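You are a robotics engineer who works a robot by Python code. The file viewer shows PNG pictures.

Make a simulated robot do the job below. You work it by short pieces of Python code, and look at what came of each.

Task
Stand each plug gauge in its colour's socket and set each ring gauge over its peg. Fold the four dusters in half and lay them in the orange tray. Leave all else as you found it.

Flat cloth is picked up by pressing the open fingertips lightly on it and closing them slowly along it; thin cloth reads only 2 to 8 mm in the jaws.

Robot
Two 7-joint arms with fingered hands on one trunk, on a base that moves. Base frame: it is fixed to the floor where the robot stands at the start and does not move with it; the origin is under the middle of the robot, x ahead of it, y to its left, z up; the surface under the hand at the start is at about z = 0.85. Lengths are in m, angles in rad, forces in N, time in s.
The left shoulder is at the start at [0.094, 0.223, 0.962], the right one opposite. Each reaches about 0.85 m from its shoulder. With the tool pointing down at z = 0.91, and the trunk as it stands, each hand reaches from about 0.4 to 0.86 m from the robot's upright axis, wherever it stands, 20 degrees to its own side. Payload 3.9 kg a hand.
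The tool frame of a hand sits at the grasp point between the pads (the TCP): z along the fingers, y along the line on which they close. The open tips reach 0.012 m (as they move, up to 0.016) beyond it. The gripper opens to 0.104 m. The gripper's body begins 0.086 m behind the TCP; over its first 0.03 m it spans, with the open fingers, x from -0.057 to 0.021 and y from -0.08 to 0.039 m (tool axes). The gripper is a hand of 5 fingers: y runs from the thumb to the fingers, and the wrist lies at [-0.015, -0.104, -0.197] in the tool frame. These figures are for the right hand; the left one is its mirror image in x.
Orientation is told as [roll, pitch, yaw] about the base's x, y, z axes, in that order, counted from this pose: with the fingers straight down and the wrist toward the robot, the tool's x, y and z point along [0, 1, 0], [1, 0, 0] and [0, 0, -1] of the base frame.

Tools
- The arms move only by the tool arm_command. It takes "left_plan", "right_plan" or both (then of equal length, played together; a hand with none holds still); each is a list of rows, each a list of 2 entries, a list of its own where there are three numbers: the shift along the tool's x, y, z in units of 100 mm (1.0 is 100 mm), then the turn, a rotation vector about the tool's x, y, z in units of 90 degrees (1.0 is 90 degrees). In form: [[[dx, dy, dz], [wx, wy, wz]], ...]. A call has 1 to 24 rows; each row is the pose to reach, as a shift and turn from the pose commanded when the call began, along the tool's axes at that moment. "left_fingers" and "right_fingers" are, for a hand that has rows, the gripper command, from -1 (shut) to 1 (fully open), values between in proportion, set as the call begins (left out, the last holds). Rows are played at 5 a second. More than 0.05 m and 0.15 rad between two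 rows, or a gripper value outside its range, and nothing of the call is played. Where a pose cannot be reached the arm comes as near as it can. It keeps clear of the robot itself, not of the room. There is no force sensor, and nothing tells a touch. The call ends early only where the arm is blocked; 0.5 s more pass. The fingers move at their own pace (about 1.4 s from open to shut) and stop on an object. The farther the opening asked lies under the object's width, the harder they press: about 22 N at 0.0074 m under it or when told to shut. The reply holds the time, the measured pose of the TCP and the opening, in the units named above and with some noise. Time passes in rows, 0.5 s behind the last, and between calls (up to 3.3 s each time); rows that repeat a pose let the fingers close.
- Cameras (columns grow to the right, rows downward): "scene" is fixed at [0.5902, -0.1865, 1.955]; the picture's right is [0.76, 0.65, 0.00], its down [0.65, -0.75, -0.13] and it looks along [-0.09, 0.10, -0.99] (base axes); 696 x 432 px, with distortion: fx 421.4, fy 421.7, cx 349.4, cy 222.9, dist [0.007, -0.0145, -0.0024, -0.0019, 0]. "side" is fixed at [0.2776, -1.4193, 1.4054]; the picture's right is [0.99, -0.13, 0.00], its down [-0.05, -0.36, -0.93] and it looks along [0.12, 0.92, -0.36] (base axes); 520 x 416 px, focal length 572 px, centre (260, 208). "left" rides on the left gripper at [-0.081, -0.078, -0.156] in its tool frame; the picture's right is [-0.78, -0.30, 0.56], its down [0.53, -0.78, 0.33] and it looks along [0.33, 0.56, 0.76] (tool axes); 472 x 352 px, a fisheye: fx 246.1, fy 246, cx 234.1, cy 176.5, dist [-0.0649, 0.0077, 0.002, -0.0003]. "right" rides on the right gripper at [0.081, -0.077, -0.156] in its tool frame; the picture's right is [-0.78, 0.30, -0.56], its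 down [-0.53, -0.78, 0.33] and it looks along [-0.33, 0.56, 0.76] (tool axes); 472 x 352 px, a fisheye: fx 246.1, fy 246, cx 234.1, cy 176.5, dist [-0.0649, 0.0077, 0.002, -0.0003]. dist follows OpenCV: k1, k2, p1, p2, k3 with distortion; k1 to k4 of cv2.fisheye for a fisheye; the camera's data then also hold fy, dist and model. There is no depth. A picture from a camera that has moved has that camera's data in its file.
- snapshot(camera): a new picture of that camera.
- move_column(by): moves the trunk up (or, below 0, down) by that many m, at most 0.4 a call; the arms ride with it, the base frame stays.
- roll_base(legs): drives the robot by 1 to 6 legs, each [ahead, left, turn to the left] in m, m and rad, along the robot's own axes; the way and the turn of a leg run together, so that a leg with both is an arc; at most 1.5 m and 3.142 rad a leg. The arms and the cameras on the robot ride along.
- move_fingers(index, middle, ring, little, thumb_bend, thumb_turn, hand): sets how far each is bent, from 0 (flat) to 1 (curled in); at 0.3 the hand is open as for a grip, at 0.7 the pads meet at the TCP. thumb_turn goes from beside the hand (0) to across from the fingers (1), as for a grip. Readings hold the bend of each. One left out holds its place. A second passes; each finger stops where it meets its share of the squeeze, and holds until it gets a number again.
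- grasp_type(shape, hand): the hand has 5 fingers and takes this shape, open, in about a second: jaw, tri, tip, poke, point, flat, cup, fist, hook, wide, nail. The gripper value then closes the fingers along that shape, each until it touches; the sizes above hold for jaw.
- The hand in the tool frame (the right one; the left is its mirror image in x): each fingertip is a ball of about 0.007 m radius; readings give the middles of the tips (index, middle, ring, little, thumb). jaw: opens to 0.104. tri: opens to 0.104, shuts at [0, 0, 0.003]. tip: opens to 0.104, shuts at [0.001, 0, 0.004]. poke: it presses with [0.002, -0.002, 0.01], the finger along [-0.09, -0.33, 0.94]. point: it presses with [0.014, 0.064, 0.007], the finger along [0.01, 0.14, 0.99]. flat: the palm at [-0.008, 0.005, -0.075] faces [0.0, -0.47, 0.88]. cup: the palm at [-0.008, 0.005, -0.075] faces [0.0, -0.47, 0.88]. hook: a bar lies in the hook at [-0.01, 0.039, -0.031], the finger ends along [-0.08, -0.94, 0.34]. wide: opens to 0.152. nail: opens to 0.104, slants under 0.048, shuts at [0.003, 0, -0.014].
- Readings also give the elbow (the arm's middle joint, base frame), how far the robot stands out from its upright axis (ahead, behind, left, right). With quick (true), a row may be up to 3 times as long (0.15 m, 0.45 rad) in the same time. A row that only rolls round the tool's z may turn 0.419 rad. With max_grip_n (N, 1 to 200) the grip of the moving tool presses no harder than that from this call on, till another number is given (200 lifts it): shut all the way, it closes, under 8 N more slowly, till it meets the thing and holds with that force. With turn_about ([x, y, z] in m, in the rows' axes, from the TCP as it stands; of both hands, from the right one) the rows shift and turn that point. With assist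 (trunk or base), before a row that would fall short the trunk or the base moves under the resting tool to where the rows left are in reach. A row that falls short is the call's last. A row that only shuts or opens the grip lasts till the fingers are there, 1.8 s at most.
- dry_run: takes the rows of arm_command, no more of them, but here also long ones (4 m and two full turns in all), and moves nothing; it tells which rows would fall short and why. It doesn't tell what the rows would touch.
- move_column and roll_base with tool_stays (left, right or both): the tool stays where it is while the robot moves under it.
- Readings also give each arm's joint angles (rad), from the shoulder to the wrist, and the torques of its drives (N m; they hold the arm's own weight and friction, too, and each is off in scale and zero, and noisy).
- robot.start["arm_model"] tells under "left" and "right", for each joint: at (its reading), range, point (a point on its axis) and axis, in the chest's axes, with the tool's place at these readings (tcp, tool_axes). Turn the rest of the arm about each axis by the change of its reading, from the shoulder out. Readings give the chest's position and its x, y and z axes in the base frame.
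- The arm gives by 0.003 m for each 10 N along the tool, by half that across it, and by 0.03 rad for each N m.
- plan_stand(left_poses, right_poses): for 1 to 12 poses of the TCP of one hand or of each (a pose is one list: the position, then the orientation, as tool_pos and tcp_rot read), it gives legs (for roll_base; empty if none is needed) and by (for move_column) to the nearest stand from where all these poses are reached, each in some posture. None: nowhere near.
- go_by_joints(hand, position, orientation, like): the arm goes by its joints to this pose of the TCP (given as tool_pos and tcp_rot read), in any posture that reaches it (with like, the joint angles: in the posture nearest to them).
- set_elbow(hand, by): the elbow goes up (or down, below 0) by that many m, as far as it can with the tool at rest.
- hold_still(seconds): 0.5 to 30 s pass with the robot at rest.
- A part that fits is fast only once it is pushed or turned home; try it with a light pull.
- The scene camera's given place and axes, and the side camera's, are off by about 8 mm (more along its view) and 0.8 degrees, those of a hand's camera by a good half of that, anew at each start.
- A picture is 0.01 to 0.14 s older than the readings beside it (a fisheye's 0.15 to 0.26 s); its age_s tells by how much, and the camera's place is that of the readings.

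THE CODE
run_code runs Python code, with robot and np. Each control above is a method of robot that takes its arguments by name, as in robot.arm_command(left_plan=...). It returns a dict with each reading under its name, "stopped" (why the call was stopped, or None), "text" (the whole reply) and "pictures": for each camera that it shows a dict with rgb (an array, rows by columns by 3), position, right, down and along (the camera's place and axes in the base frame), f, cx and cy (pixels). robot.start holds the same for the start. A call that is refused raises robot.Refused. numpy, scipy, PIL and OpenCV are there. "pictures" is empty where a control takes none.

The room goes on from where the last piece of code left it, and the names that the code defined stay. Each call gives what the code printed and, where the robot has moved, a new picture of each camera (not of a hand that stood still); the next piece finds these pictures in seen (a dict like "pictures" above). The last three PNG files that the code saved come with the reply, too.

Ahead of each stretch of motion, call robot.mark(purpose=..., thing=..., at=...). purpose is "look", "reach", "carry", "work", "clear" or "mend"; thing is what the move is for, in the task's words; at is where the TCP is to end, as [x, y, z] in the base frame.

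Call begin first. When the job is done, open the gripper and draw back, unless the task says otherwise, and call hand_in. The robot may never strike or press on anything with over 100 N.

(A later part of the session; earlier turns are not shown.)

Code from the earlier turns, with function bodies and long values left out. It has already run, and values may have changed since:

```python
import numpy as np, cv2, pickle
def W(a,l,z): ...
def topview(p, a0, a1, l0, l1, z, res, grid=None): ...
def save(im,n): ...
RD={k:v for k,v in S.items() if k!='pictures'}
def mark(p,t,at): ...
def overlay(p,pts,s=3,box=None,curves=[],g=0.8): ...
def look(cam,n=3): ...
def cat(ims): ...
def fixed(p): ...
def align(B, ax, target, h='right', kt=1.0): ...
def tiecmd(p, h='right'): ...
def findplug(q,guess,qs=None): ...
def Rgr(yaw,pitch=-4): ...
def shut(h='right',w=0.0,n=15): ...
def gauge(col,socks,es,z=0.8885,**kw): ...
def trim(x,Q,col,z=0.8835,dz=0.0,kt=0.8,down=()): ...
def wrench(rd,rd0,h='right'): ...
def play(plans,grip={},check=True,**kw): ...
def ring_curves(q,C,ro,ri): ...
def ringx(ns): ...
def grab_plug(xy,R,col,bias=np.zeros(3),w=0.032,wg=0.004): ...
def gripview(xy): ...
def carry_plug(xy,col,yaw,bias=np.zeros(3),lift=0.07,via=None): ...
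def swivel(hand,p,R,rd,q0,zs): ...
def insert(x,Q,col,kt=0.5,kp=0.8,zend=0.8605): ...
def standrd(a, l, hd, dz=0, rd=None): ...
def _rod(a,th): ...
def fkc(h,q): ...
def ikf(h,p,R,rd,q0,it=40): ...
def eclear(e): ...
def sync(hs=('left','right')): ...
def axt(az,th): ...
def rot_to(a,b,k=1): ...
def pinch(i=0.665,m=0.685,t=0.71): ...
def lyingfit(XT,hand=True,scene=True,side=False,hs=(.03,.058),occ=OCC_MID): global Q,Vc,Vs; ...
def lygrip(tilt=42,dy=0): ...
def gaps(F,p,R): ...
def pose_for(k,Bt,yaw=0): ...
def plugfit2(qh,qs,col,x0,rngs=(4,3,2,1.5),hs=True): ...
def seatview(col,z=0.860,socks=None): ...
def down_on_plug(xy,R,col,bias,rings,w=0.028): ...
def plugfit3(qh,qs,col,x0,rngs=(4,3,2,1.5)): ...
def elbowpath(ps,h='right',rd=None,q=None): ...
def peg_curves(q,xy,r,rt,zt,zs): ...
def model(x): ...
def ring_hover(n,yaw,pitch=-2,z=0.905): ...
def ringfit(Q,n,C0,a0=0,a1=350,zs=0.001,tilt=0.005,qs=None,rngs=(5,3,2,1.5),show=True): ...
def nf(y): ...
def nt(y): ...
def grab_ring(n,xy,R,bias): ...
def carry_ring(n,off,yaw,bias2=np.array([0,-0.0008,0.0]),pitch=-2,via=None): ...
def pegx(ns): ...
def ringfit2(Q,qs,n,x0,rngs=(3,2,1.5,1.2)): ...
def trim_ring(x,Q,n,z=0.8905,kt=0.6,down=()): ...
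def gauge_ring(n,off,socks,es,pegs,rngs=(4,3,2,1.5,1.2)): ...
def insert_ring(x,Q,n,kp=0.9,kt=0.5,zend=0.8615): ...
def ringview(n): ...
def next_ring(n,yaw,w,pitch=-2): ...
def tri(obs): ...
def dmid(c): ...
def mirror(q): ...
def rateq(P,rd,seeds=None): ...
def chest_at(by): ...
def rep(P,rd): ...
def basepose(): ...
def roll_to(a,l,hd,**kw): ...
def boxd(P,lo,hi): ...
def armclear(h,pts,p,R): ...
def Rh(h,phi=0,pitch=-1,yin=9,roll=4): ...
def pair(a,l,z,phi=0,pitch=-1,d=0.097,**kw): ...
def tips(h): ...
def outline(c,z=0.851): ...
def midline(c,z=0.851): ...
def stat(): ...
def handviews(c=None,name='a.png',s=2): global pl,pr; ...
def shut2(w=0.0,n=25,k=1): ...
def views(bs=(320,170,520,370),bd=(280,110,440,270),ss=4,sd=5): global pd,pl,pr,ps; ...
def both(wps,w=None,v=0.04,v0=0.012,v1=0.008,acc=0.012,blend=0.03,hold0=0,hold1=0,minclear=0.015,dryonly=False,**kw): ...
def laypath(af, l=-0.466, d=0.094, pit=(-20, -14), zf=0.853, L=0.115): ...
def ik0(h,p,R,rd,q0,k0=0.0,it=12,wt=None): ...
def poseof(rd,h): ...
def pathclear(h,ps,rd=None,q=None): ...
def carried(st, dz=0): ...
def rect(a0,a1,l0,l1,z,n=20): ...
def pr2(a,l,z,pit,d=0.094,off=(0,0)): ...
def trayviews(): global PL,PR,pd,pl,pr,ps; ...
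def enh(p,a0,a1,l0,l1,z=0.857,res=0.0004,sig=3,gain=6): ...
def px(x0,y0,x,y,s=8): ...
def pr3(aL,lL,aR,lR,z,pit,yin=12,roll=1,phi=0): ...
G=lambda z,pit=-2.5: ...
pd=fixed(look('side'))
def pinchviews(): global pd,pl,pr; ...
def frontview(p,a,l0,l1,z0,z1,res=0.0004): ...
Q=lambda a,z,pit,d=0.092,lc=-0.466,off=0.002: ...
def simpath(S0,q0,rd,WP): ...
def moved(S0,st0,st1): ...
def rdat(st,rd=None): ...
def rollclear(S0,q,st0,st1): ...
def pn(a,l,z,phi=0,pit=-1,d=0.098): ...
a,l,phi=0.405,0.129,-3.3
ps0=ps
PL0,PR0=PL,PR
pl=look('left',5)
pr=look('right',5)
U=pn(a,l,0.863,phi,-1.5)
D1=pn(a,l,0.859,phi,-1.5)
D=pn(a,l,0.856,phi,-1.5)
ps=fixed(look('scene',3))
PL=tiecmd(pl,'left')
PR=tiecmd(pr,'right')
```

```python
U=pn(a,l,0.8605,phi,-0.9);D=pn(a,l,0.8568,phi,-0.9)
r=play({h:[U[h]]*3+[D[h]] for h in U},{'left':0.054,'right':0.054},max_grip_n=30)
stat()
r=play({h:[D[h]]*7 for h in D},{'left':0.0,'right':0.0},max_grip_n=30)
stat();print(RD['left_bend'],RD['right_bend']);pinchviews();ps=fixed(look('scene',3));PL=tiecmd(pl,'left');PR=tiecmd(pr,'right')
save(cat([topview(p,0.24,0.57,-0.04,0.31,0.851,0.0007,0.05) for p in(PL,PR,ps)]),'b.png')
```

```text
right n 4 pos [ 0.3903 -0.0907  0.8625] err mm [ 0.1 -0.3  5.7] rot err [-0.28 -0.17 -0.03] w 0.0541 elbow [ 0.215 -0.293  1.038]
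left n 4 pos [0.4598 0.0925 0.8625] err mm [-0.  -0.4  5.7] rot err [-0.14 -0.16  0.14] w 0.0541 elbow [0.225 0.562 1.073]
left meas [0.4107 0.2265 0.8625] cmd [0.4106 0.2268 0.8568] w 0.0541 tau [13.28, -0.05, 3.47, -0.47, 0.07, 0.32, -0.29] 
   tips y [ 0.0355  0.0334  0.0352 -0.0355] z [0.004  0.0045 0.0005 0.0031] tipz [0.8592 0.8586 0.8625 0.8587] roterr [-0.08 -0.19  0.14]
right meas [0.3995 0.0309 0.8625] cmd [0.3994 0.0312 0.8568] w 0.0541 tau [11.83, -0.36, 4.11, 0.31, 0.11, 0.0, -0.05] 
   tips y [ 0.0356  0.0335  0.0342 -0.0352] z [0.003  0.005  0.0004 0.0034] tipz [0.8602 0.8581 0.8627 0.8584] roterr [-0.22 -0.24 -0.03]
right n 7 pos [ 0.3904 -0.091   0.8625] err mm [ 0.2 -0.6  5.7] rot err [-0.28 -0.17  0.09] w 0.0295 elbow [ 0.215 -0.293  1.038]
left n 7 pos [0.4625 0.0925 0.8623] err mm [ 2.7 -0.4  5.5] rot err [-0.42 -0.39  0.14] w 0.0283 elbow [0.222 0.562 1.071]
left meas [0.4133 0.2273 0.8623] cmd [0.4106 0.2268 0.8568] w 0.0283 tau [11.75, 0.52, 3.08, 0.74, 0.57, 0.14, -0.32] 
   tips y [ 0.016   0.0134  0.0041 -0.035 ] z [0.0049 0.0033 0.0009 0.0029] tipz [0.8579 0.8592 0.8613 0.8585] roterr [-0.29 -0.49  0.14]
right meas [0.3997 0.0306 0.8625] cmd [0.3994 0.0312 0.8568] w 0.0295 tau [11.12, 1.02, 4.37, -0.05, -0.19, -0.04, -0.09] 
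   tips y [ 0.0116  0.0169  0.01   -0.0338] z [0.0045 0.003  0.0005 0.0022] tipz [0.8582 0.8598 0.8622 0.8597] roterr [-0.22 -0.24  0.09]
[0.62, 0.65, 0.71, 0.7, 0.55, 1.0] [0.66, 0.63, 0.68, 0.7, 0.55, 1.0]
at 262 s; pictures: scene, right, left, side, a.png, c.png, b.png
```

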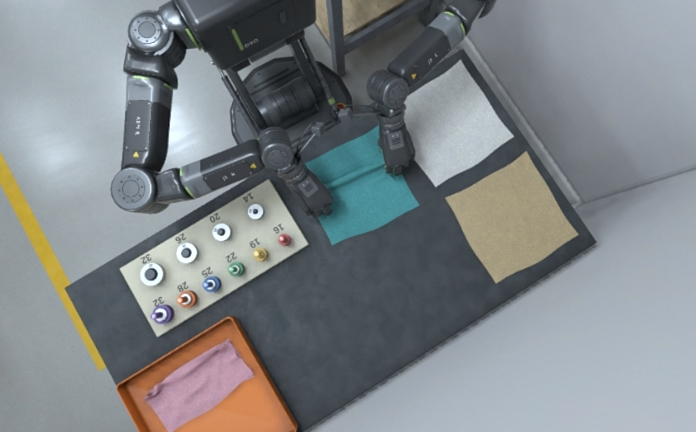

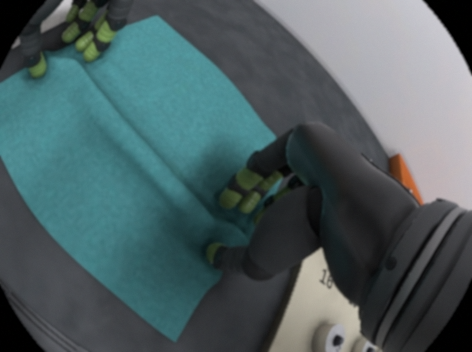

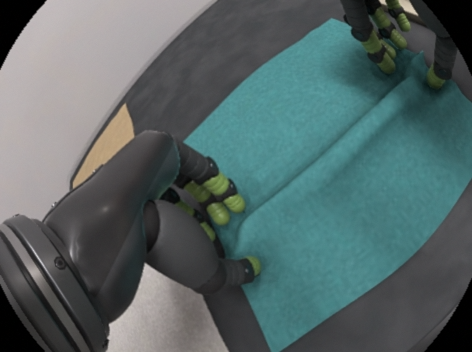

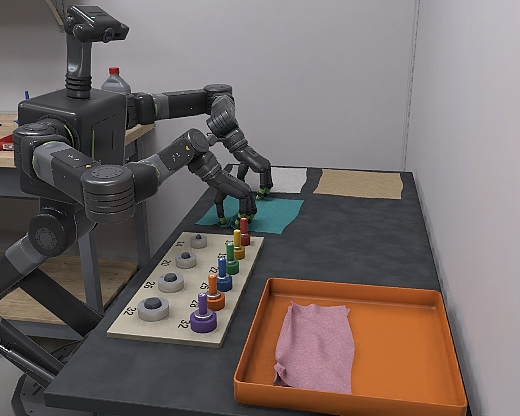

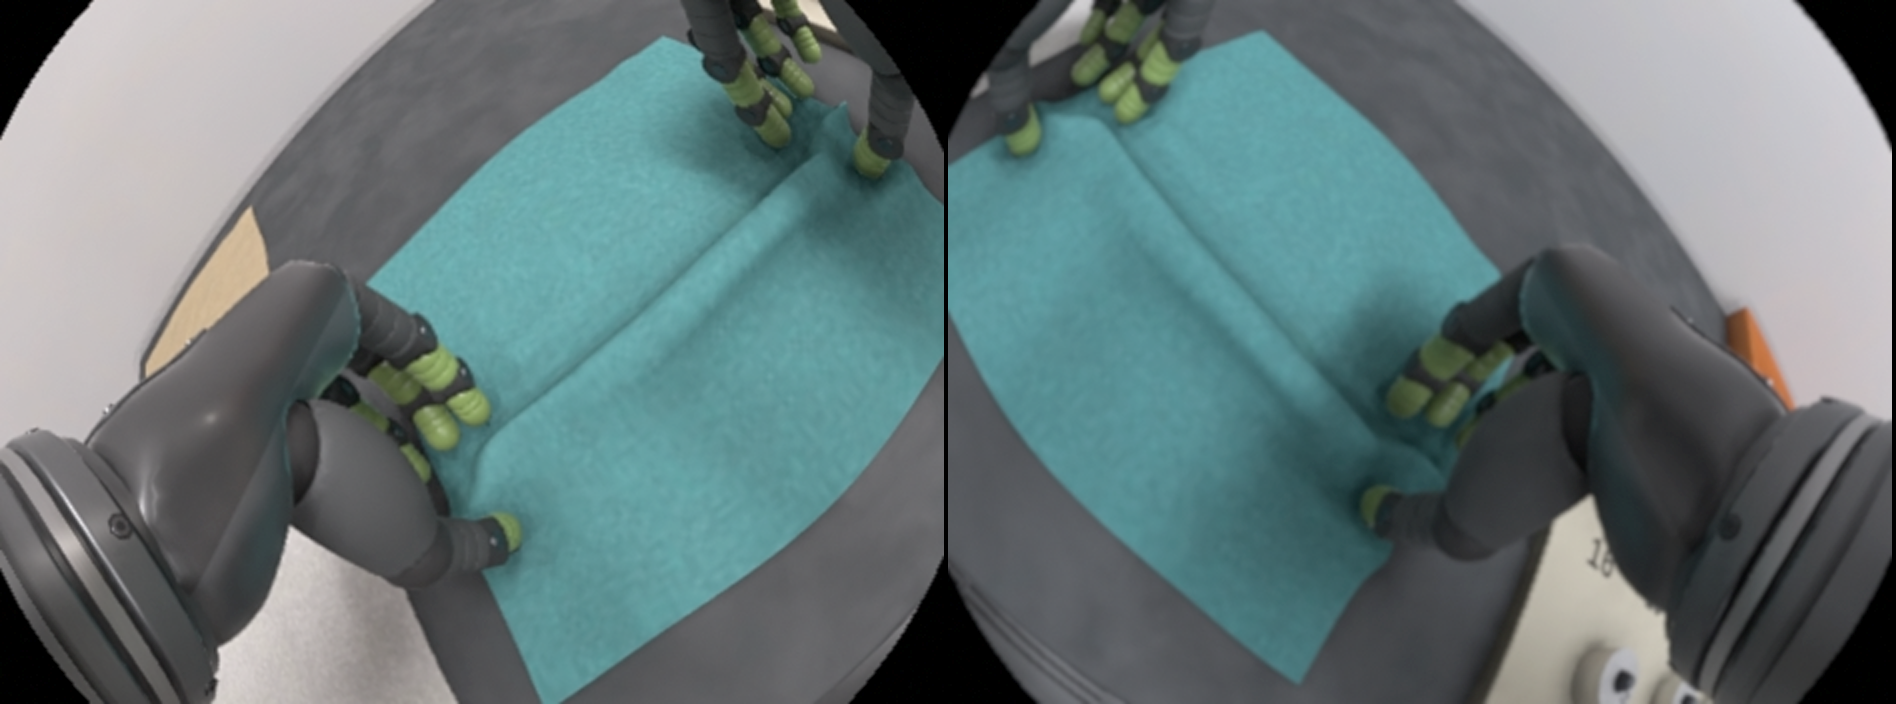

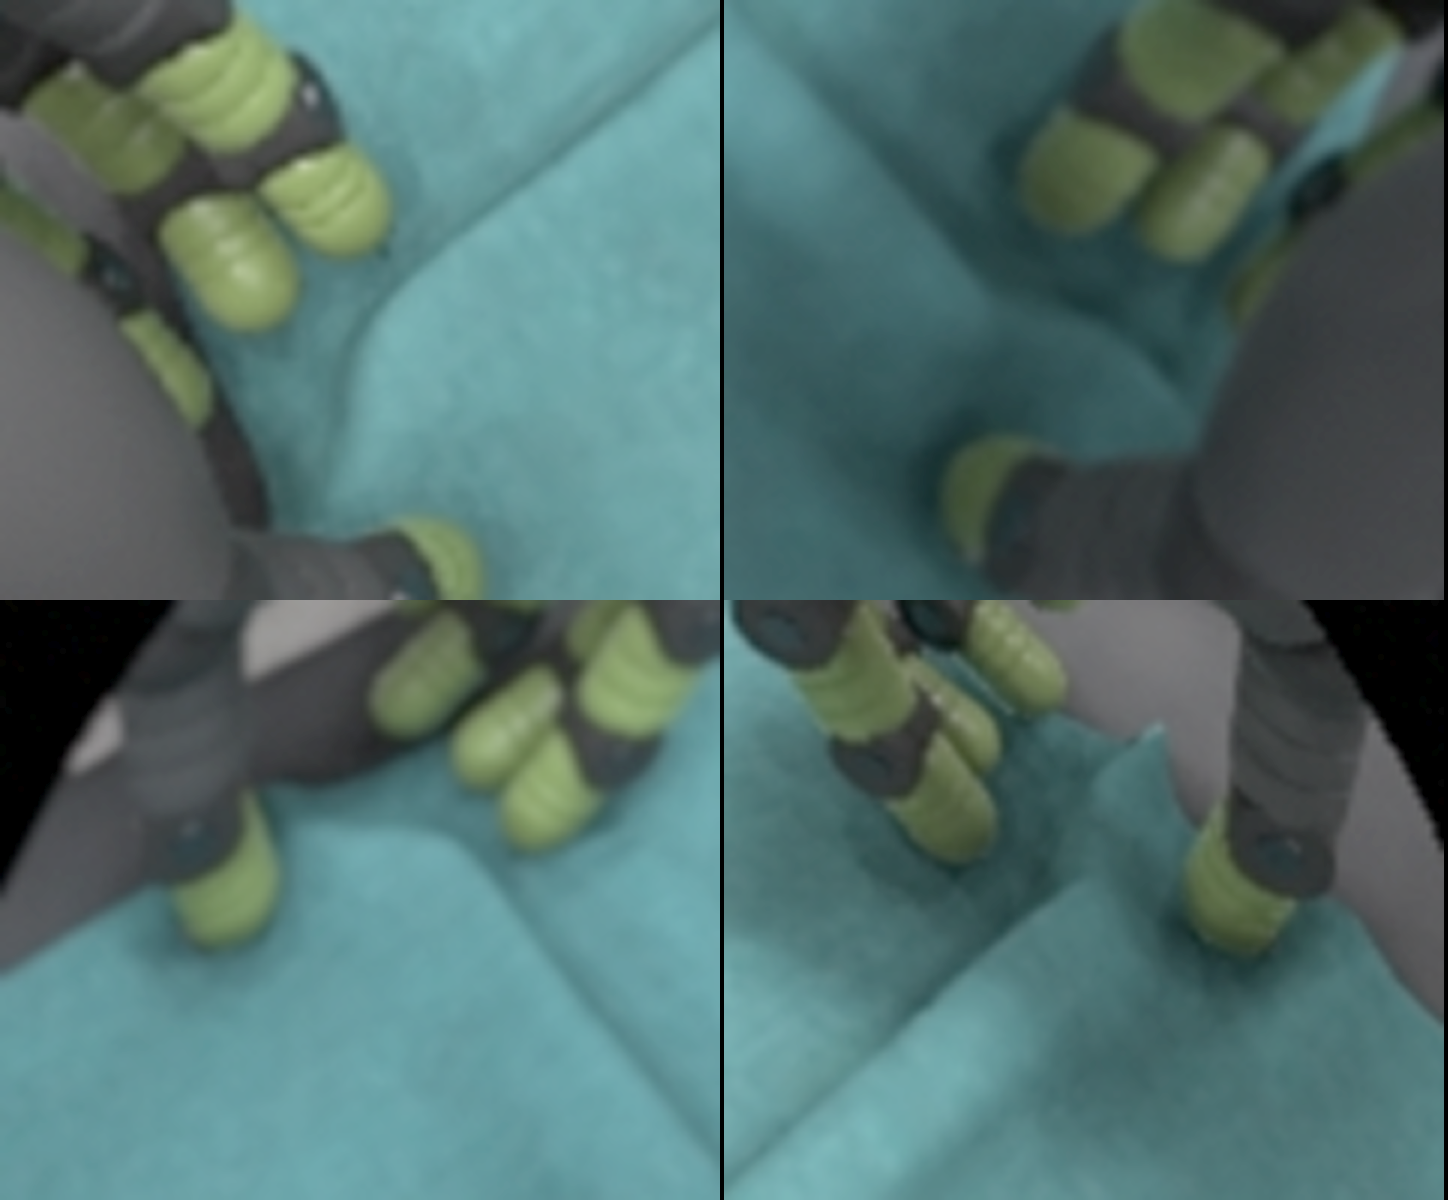

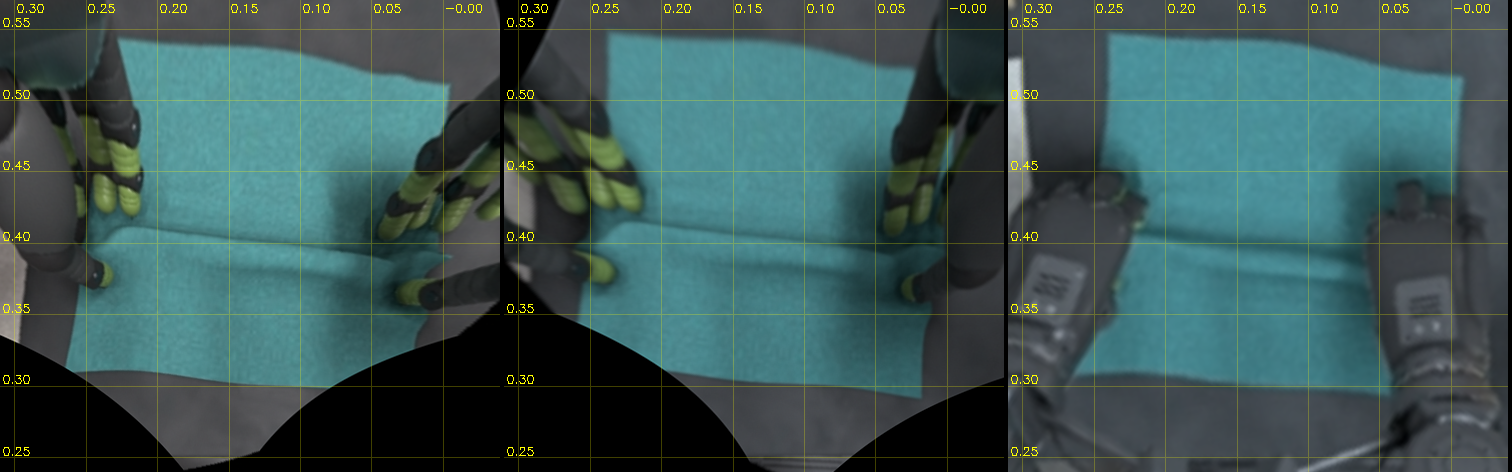

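```python
def pq(aL,lL,aR,lR,z,pit=-1,phi=-5): return pr3(aL,lL,aR,lR,z,pit,12,0.5,phi)
r=both([pq(0.411,0.227,0.40,0.031,0.872,phi=-3.3),pq(0.428,0.222,0.407,0.027,0.876)],w=0.054,hold0=3,v=0.01,v0=0.005,v1=0.005,acc=0.003,blend=0.005)
stat();pinchviews();ps=fixed(look('scene',3));PL=tiecmd(pl,'left');PR=tiecmd(pr,'right')
save(cat([topview(p,0.24,0.57,-0.04,0.31,0.851,0.0007,0.05) for p in(PL,PR,ps)]),'b.png')
```

```text
left clear 0.057 ('table', 10) ik err 0.0 margin 0.4
right clear 0.048 ('board', 10) ik err 0.0 margin 0.44
left n 8 pos [0.4758 0.0836 0.8777] err mm [0.9 0.6 1.7] rot err [0.18 0.16 0.35] w 0.0538 elbow [0.231 0.556 1.081]
right n 8 pos [ 0.3962 -0.0957  0.8759] err mm [-0.1  0.9 -0.1] rot err [0.01 0.06 0.24] w 0.0539 elbow [ 0.218 -0.293  1.044]
left meas [0.4286 0.2228 0.8777] cmd [0.428 0.222 0.876] w 0.0538 tau [16.03, 0.42, 6.11, -0.42, -0.5, 0.42, -0.19] 
   tips y [ 0.0345  0.0338  0.034  -0.035 ] z [ 0.0031  0.0043 -0.0005  0.0029] tipz [0.8751 0.8738 0.8785 0.8743] roterr [0.13 0.21 0.35]
right meas [0.4066 0.0279 0.8759] cmd [0.407 0.027 0.876] w 0.0539 tau [14.38, -0.2, 6.39, -0.36, -0.88, 0.26, 0.07] 
   tips y [ 0.0339  0.0342  0.0339 -0.0356] z [ 0.0039  0.0043 -0.0008  0.002 ] tipz [0.8726 0.8721 0.8771 0.8733] roterr [-0.01  0.06  0.24]
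at 265 s; pictures: scene, right, left, side, a.png, c.png, b.png
```

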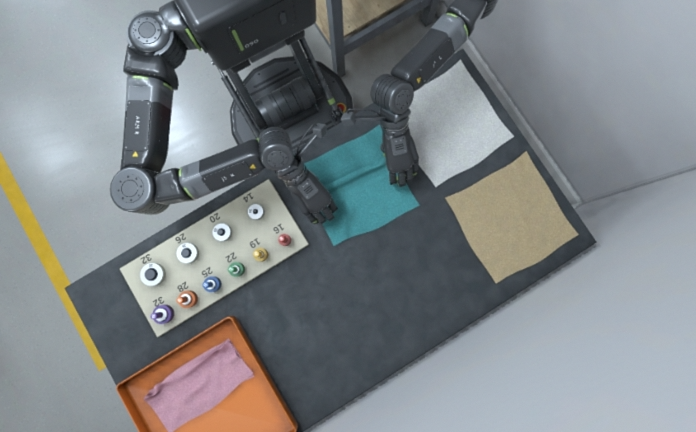

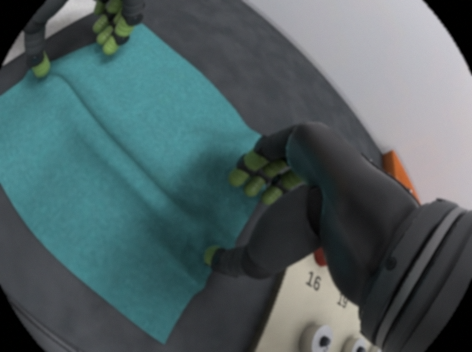

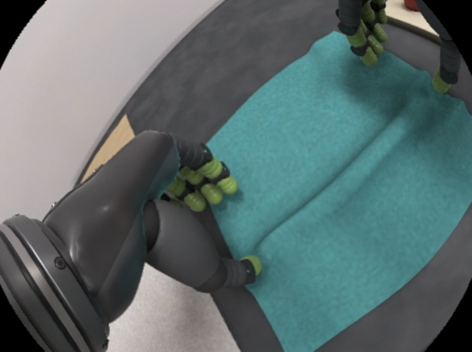

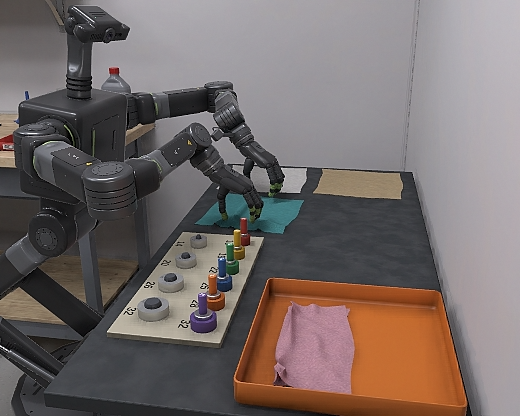

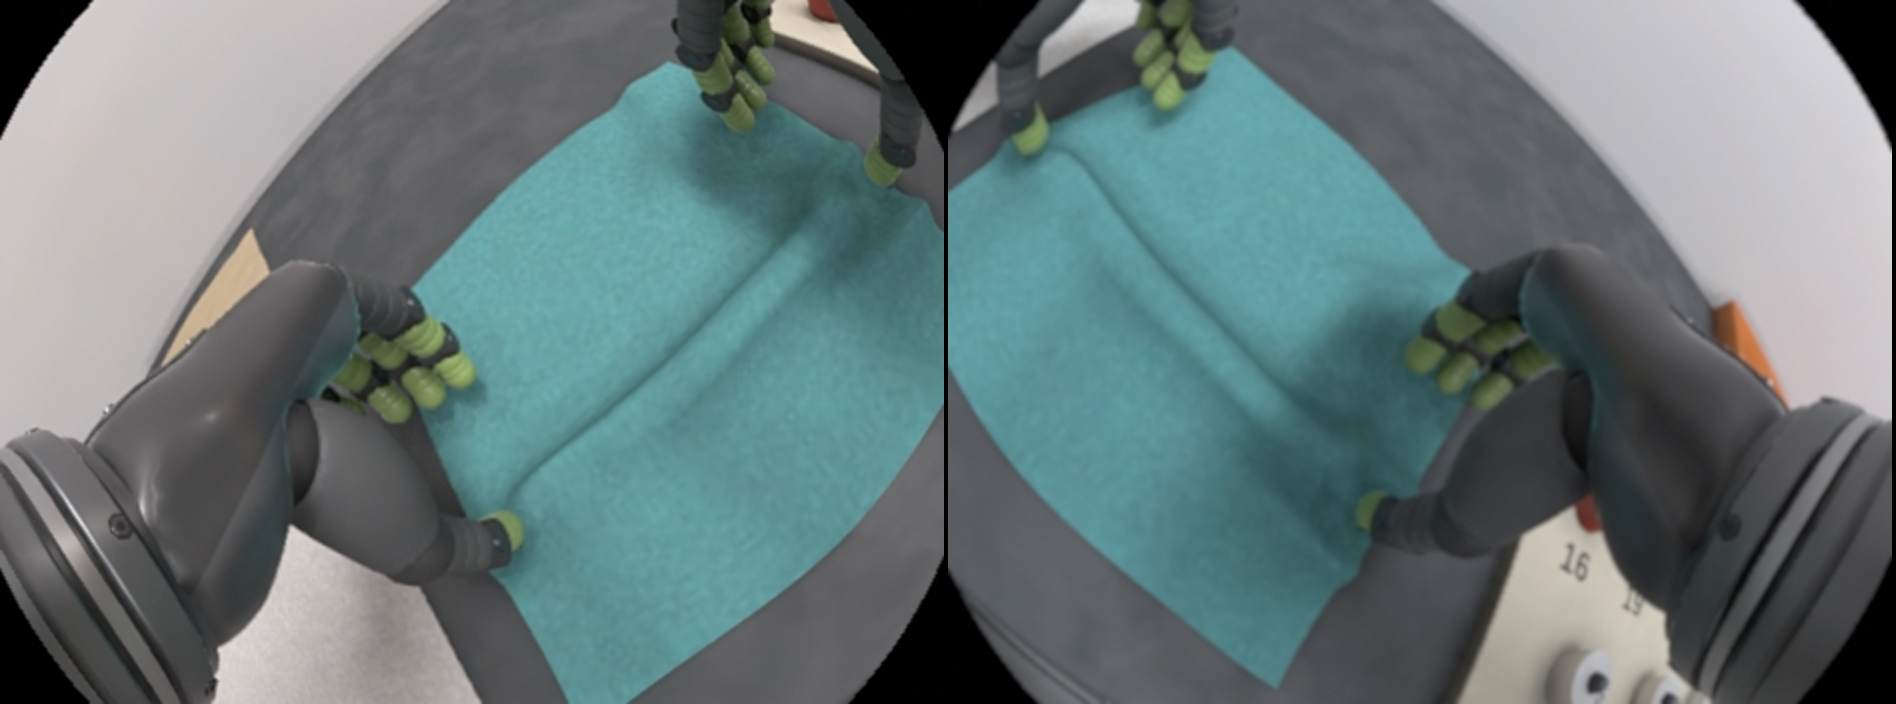

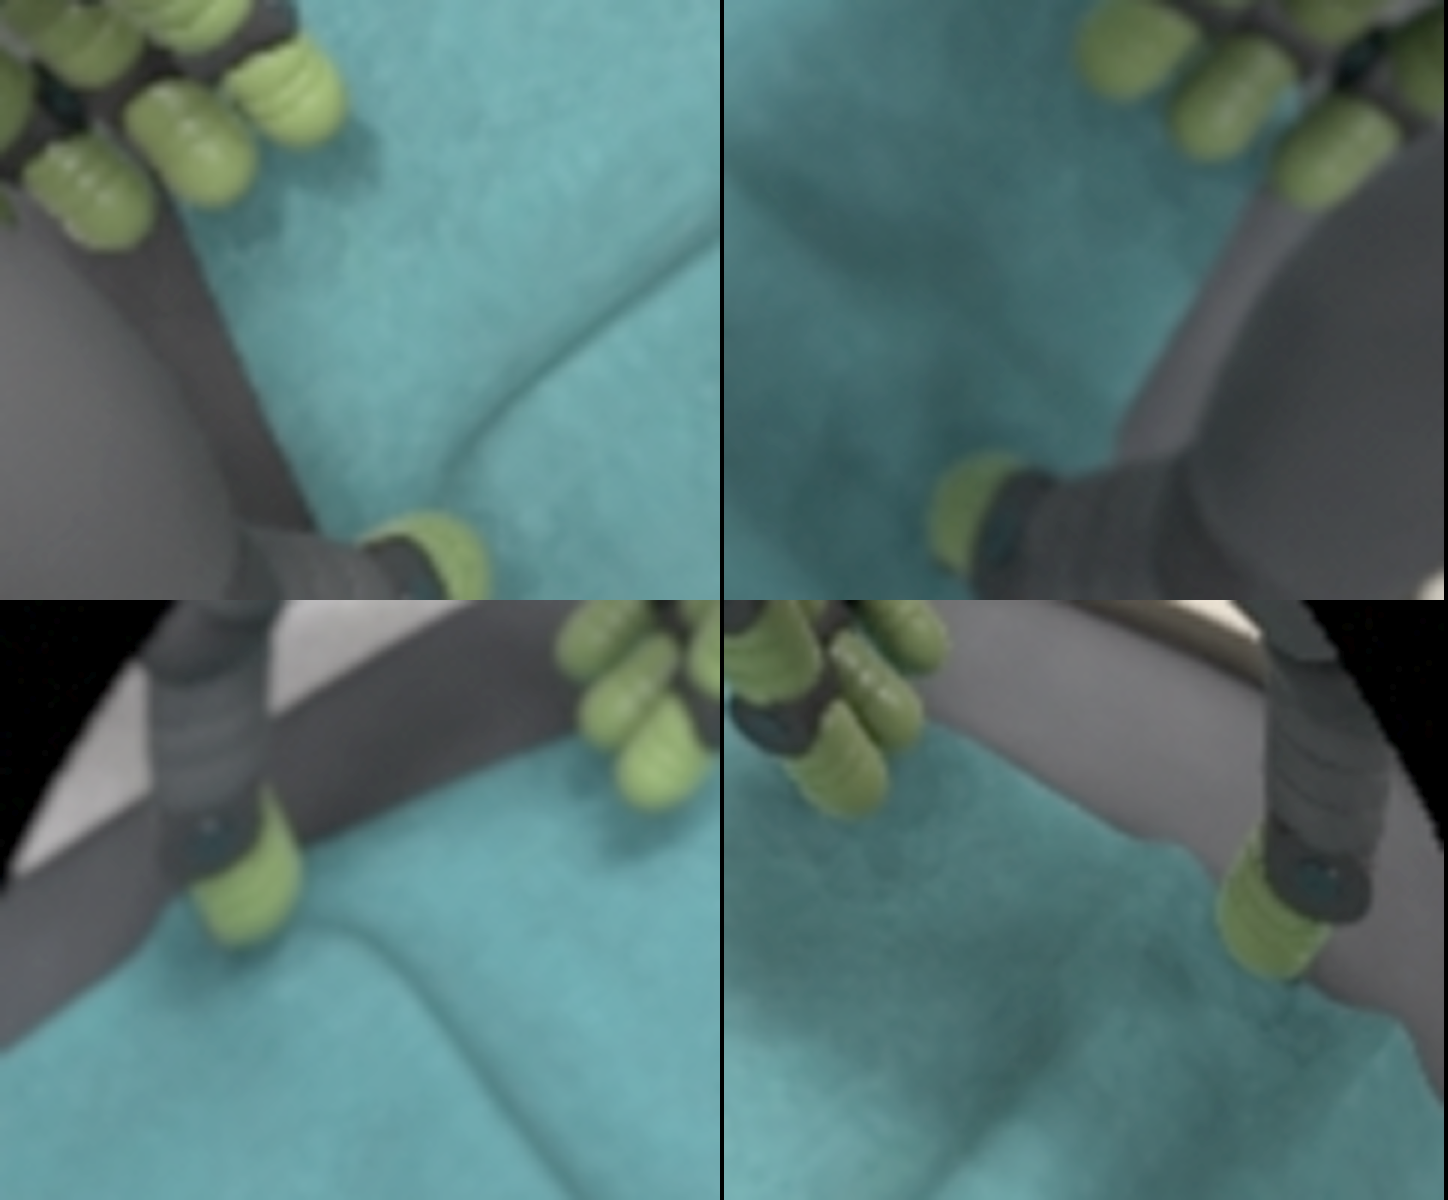

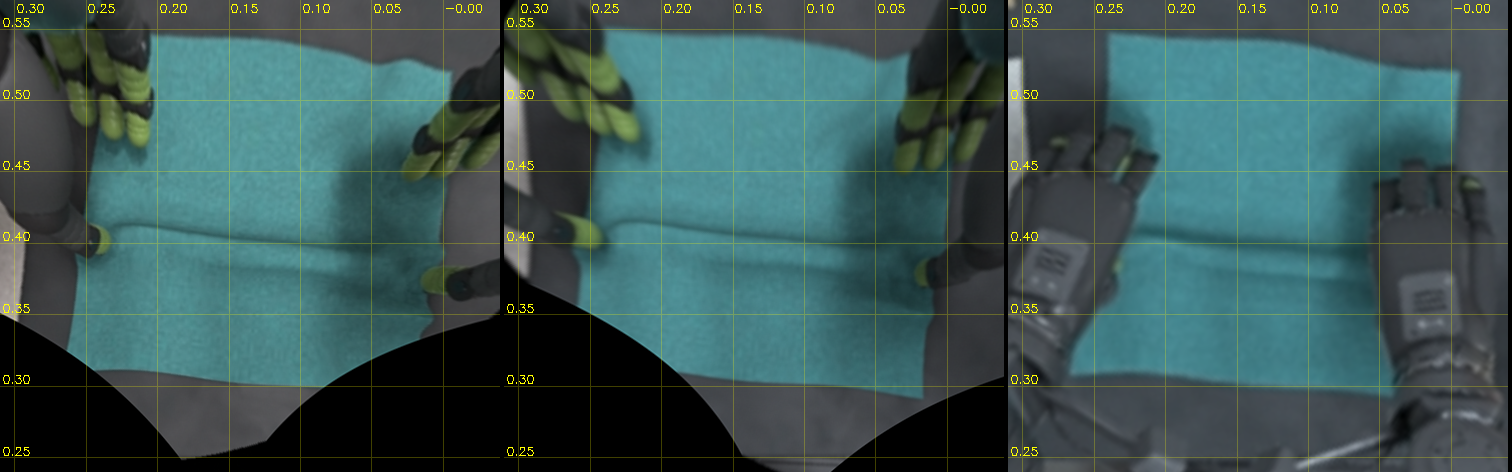

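```python
G=lambda z:pq(0.431,0.221,0.410,0.031,z)
r=both([G(0.857)],v=0.01,v0=0.006,v1=0.003,acc=0.003);stat()
def closeease(G,z0,z1,n=22):
    zs=[z0,z0]+list(np.linspace(z0,z1,5))[1:]+[z1]*3
    return play({h:[G(z)[h] for z in zs] for h in('left','right')},{'left':0.0,'right':0.0},max_grip_n=n)
r=closeease(G,0.857,0.859)
stat();print(RD['left_bend'],RD['right_bend']);pinchviews();ps=fixed(look('scene',3));PL=tiecmd(pl,'left');PR=tiecmd(pr,'right')
save(cat([topview(p,0.24,0.57,-0.04,0.31,0.851,0.0007,0.05) for p in(PL,PR,ps)]),'b.png')
```

```text
left clear 0.057 ('table', 10) ik err 0.0 margin 0.47
right clear 0.048 ('board', 10) ik err 0.0 margin 0.46
left n 4 pos [0.4774 0.0803 0.8625] err mm [-0.1 -0.9  5.5] rot err [0.12 0.27 0.3 ] w 0.054 elbow [0.23  0.55  1.073]
right n 4 pos [ 0.4007 -0.0941  0.8639] err mm [ 0.4 -0.4  6.9] rot err [0.07 0.4  0.13] w 0.0549 elbow [ 0.22  -0.287  1.039]
left meas [0.4312 0.2201 0.8625] cmd [0.431 0.221 0.857] w 0.054 tau [14.63, 0.02, 4.15, -0.44, -0.12, 0.34, -0.29] 
   tips y [ 0.0345  0.0338  0.034  -0.0362] z [ 0.0031  0.0043 -0.0005  0.0033] tipz [0.8598 0.8585 0.8632 0.8588] roterr [0.03 0.29 0.3 ]
right meas [0.4105 0.0307 0.8639] cmd [0.41  0.031 0.857] w 0.0549 tau [10.72, 1.21, 3.48, -0.38, -0.31, 0.14, -0.08] 
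   tips y [ 0.0339  0.0342  0.0339 -0.0373] z [ 0.0039  0.0043 -0.0008  0.003 ] tipz [0.8604 0.8599 0.8649 0.8605] roterr [-0.06  0.4   0.13]
left n 9 pos [0.4771 0.0809 0.863 ] err mm [-0.4 -0.3  4. ] rot err [0.12 0.27 0.3 ] w 0.0242 elbow [0.23  0.55  1.073]
right n 9 pos [ 0.4007 -0.096   0.863 ] err mm [ 0.4 -2.3  4. ] rot err [-0.08 -0.1   0.07] w 0.0307 elbow [ 0.22  -0.29   1.041]
left meas [0.4307 0.2206 0.863 ] cmd [0.431 0.221 0.859] w 0.0242 tau [15.69, 0.08, 5.13, -0.56, -0.18, 0.25, -0.32] 
   tips y [ 0.001   0.0185  0.0022 -0.0333] z [0.0032 0.003  0.0004 0.0028] tipz [0.8598 0.8602 0.8625 0.8598] roterr [0.03 0.29 0.3 ]
right meas [0.411  0.0289 0.863 ] cmd [0.41  0.031 0.859] w 0.0307 tau [12.18, 0.43, 4.56, 0.84, -0.14, 0.12, 0.0] 
   tips y [ 0.0046  0.0271  0.001  -0.0367] z [0.005  0.0031 0.0002 0.0025] tipz [0.8581 0.8604 0.8627 0.8598] roterr [-0.05 -0.12  0.07]
[0.71, 0.61, 0.71, 0.72, 0.55, 1.0] [0.7, 0.55, 0.72, 0.71, 0.55, 1.0]
at 270 s; pictures: scene, right, left, side, a.png, c.png, b.png
```

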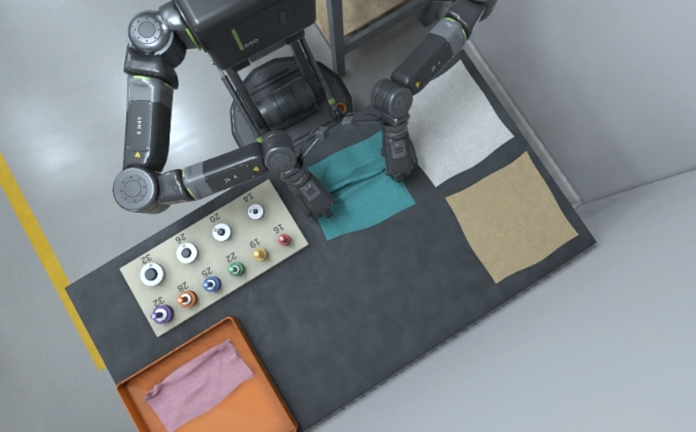

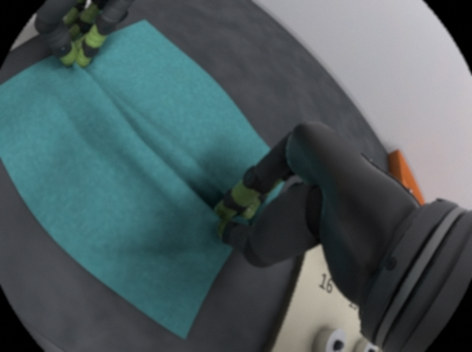

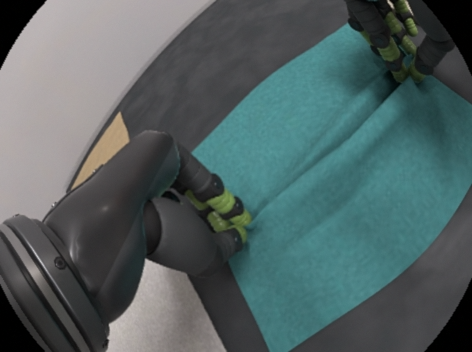

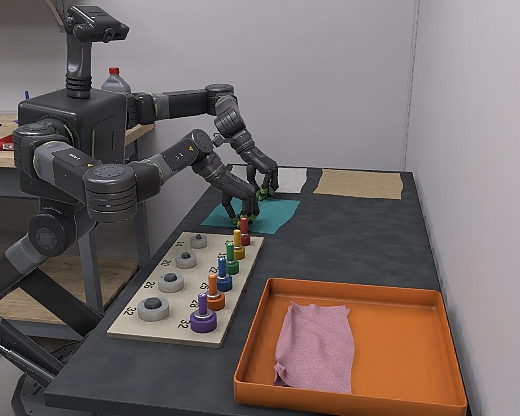

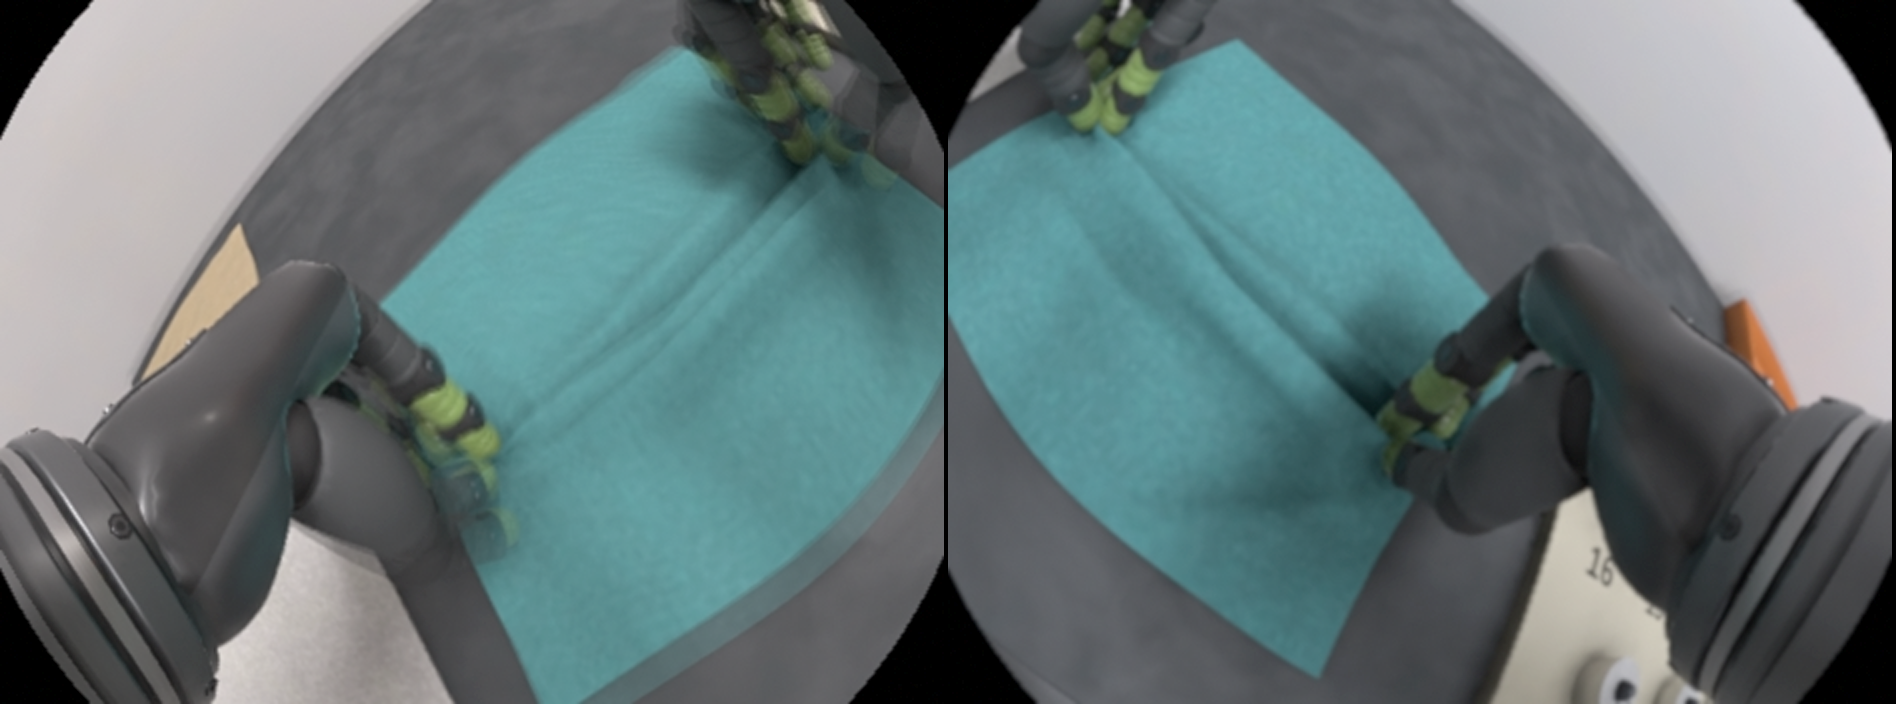

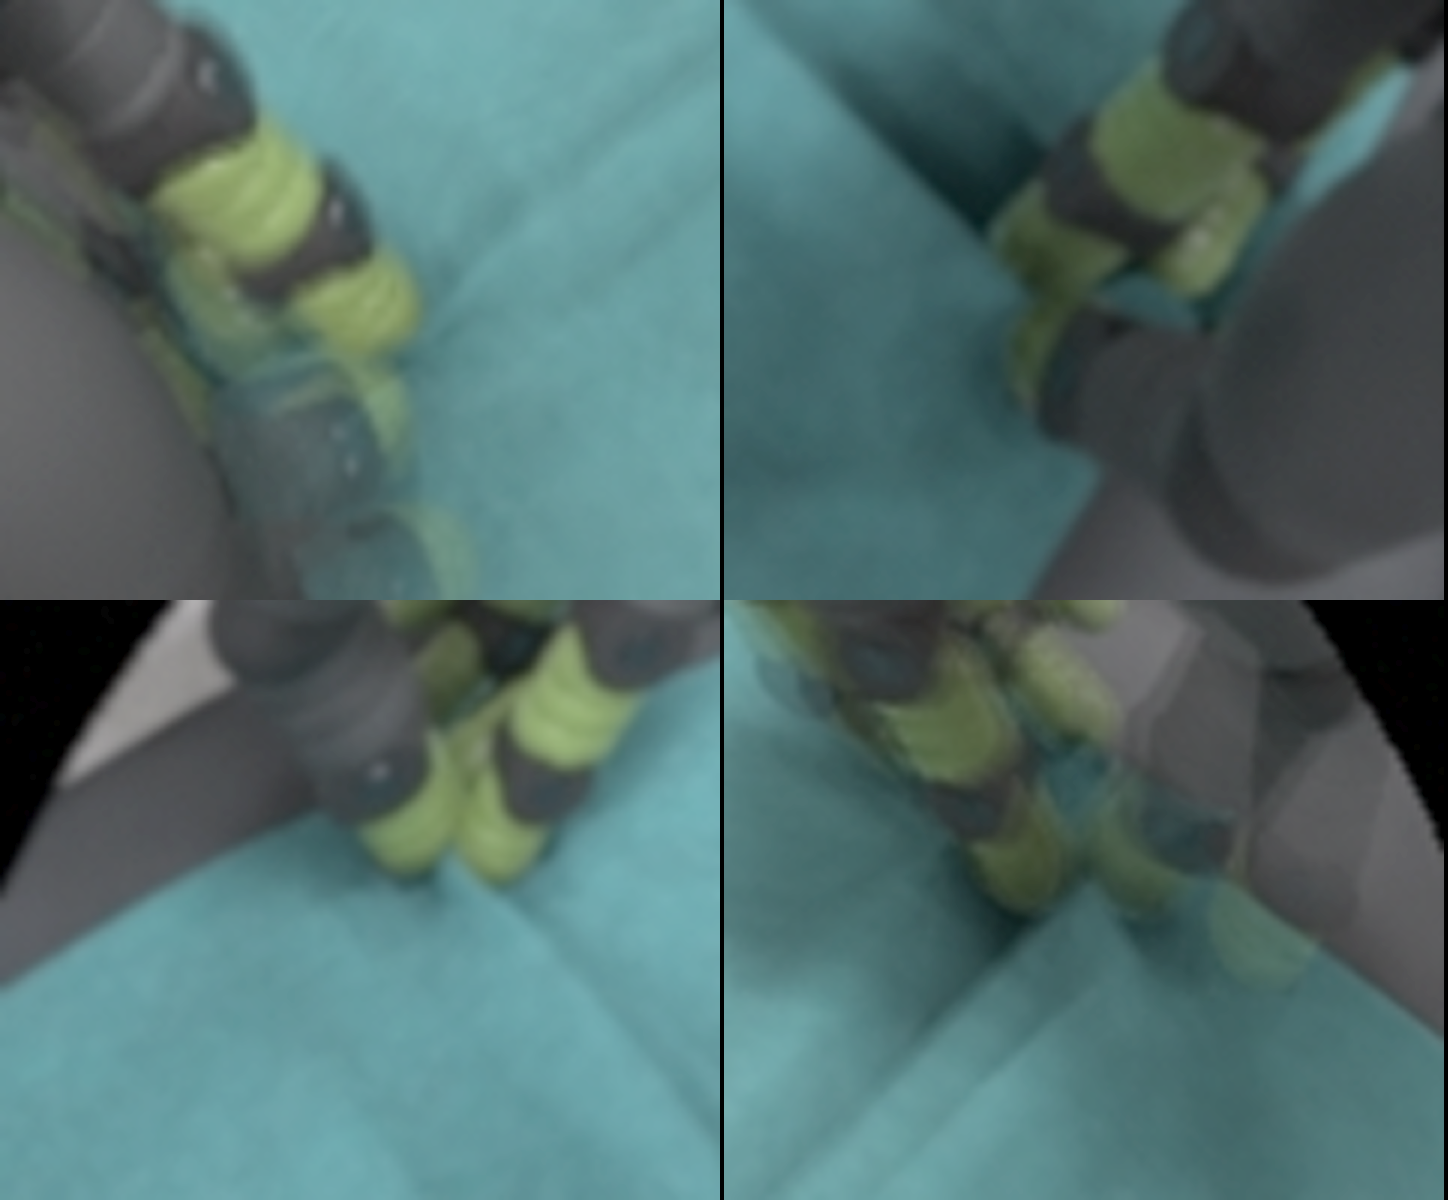

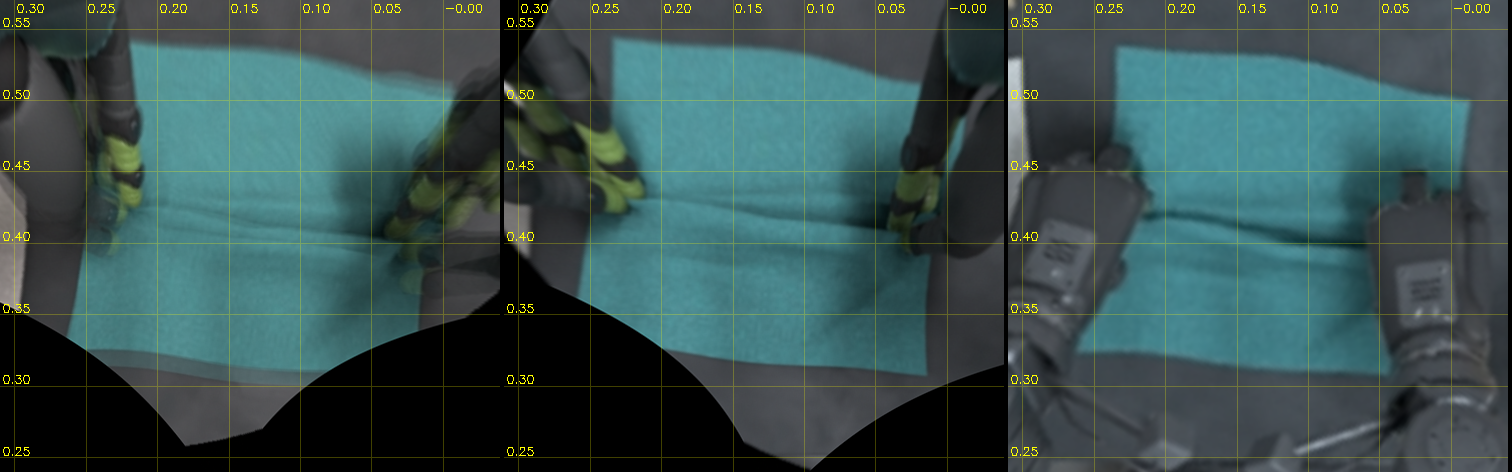

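```python
mark('work','teal duster',W(0.42,0.03,1.0))
r=both([pq(0.431,0.220,0.411,0.032,0.897)],v=0.012,v0=0.003,v1=0.008,acc=0.003)
stat();print(RD['left_bend'],RD['right_bend']);pinchviews();save(overlay(pd,[],6,(160,130,340,260)),'b.png')
```

```text
left clear 0.061 ('table', 10) ik err 0.0 margin 0.48
right clear 0.051 ('board', 10) ik err 0.0 margin 0.47
left n 6 pos [0.4764 0.0812 0.8979] err mm [-0.8  1.   0.9] rot err [0.1  0.14 0.3 ] w 0.0001 elbow [0.23  0.554 1.091]
right n 6 pos [ 0.4023 -0.0928  0.898 ] err mm [0.7 0.3 1. ] rot err [0.02 0.12 0.24] w 0.0052 elbow [ 0.222 -0.284  1.056]
left meas [0.4299 0.2207 0.8979] cmd [0.431 0.22  0.897] w 0.0001 tau [17.15, -0.43, 6.61, -0.99, -0.38, 0.55, -0.25] 
   tips y [ 0.0012  0.0032 -0.0009 -0.0087] z [ 0.0043  0.0018 -0.0001  0.0011] tipz [0.8937 0.8961 0.8979 0.8967] roterr [0.06 0.17 0.3 ]
right meas [0.4116 0.0325 0.898 ] cmd [0.411 0.032 0.897] w 0.0052 tau [14.86, -0.16, 6.66, -0.16, -0.76, 0.22, 0.03] 
   tips y [-0.0016  0.0096 -0.0016 -0.0118] z [0.0033 0.0016 0.0005 0.0009] tipz [0.8947 0.8965 0.8973 0.8969] roterr [-0.02  0.12  0.24]
[0.71, 0.71, 0.72, 0.72, 0.66, 1.0] [0.71, 0.7, 0.72, 0.72, 0.63, 1.0]
at 272 s; pictures: scene, right, left, side, a.png, c.png, b.png
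```

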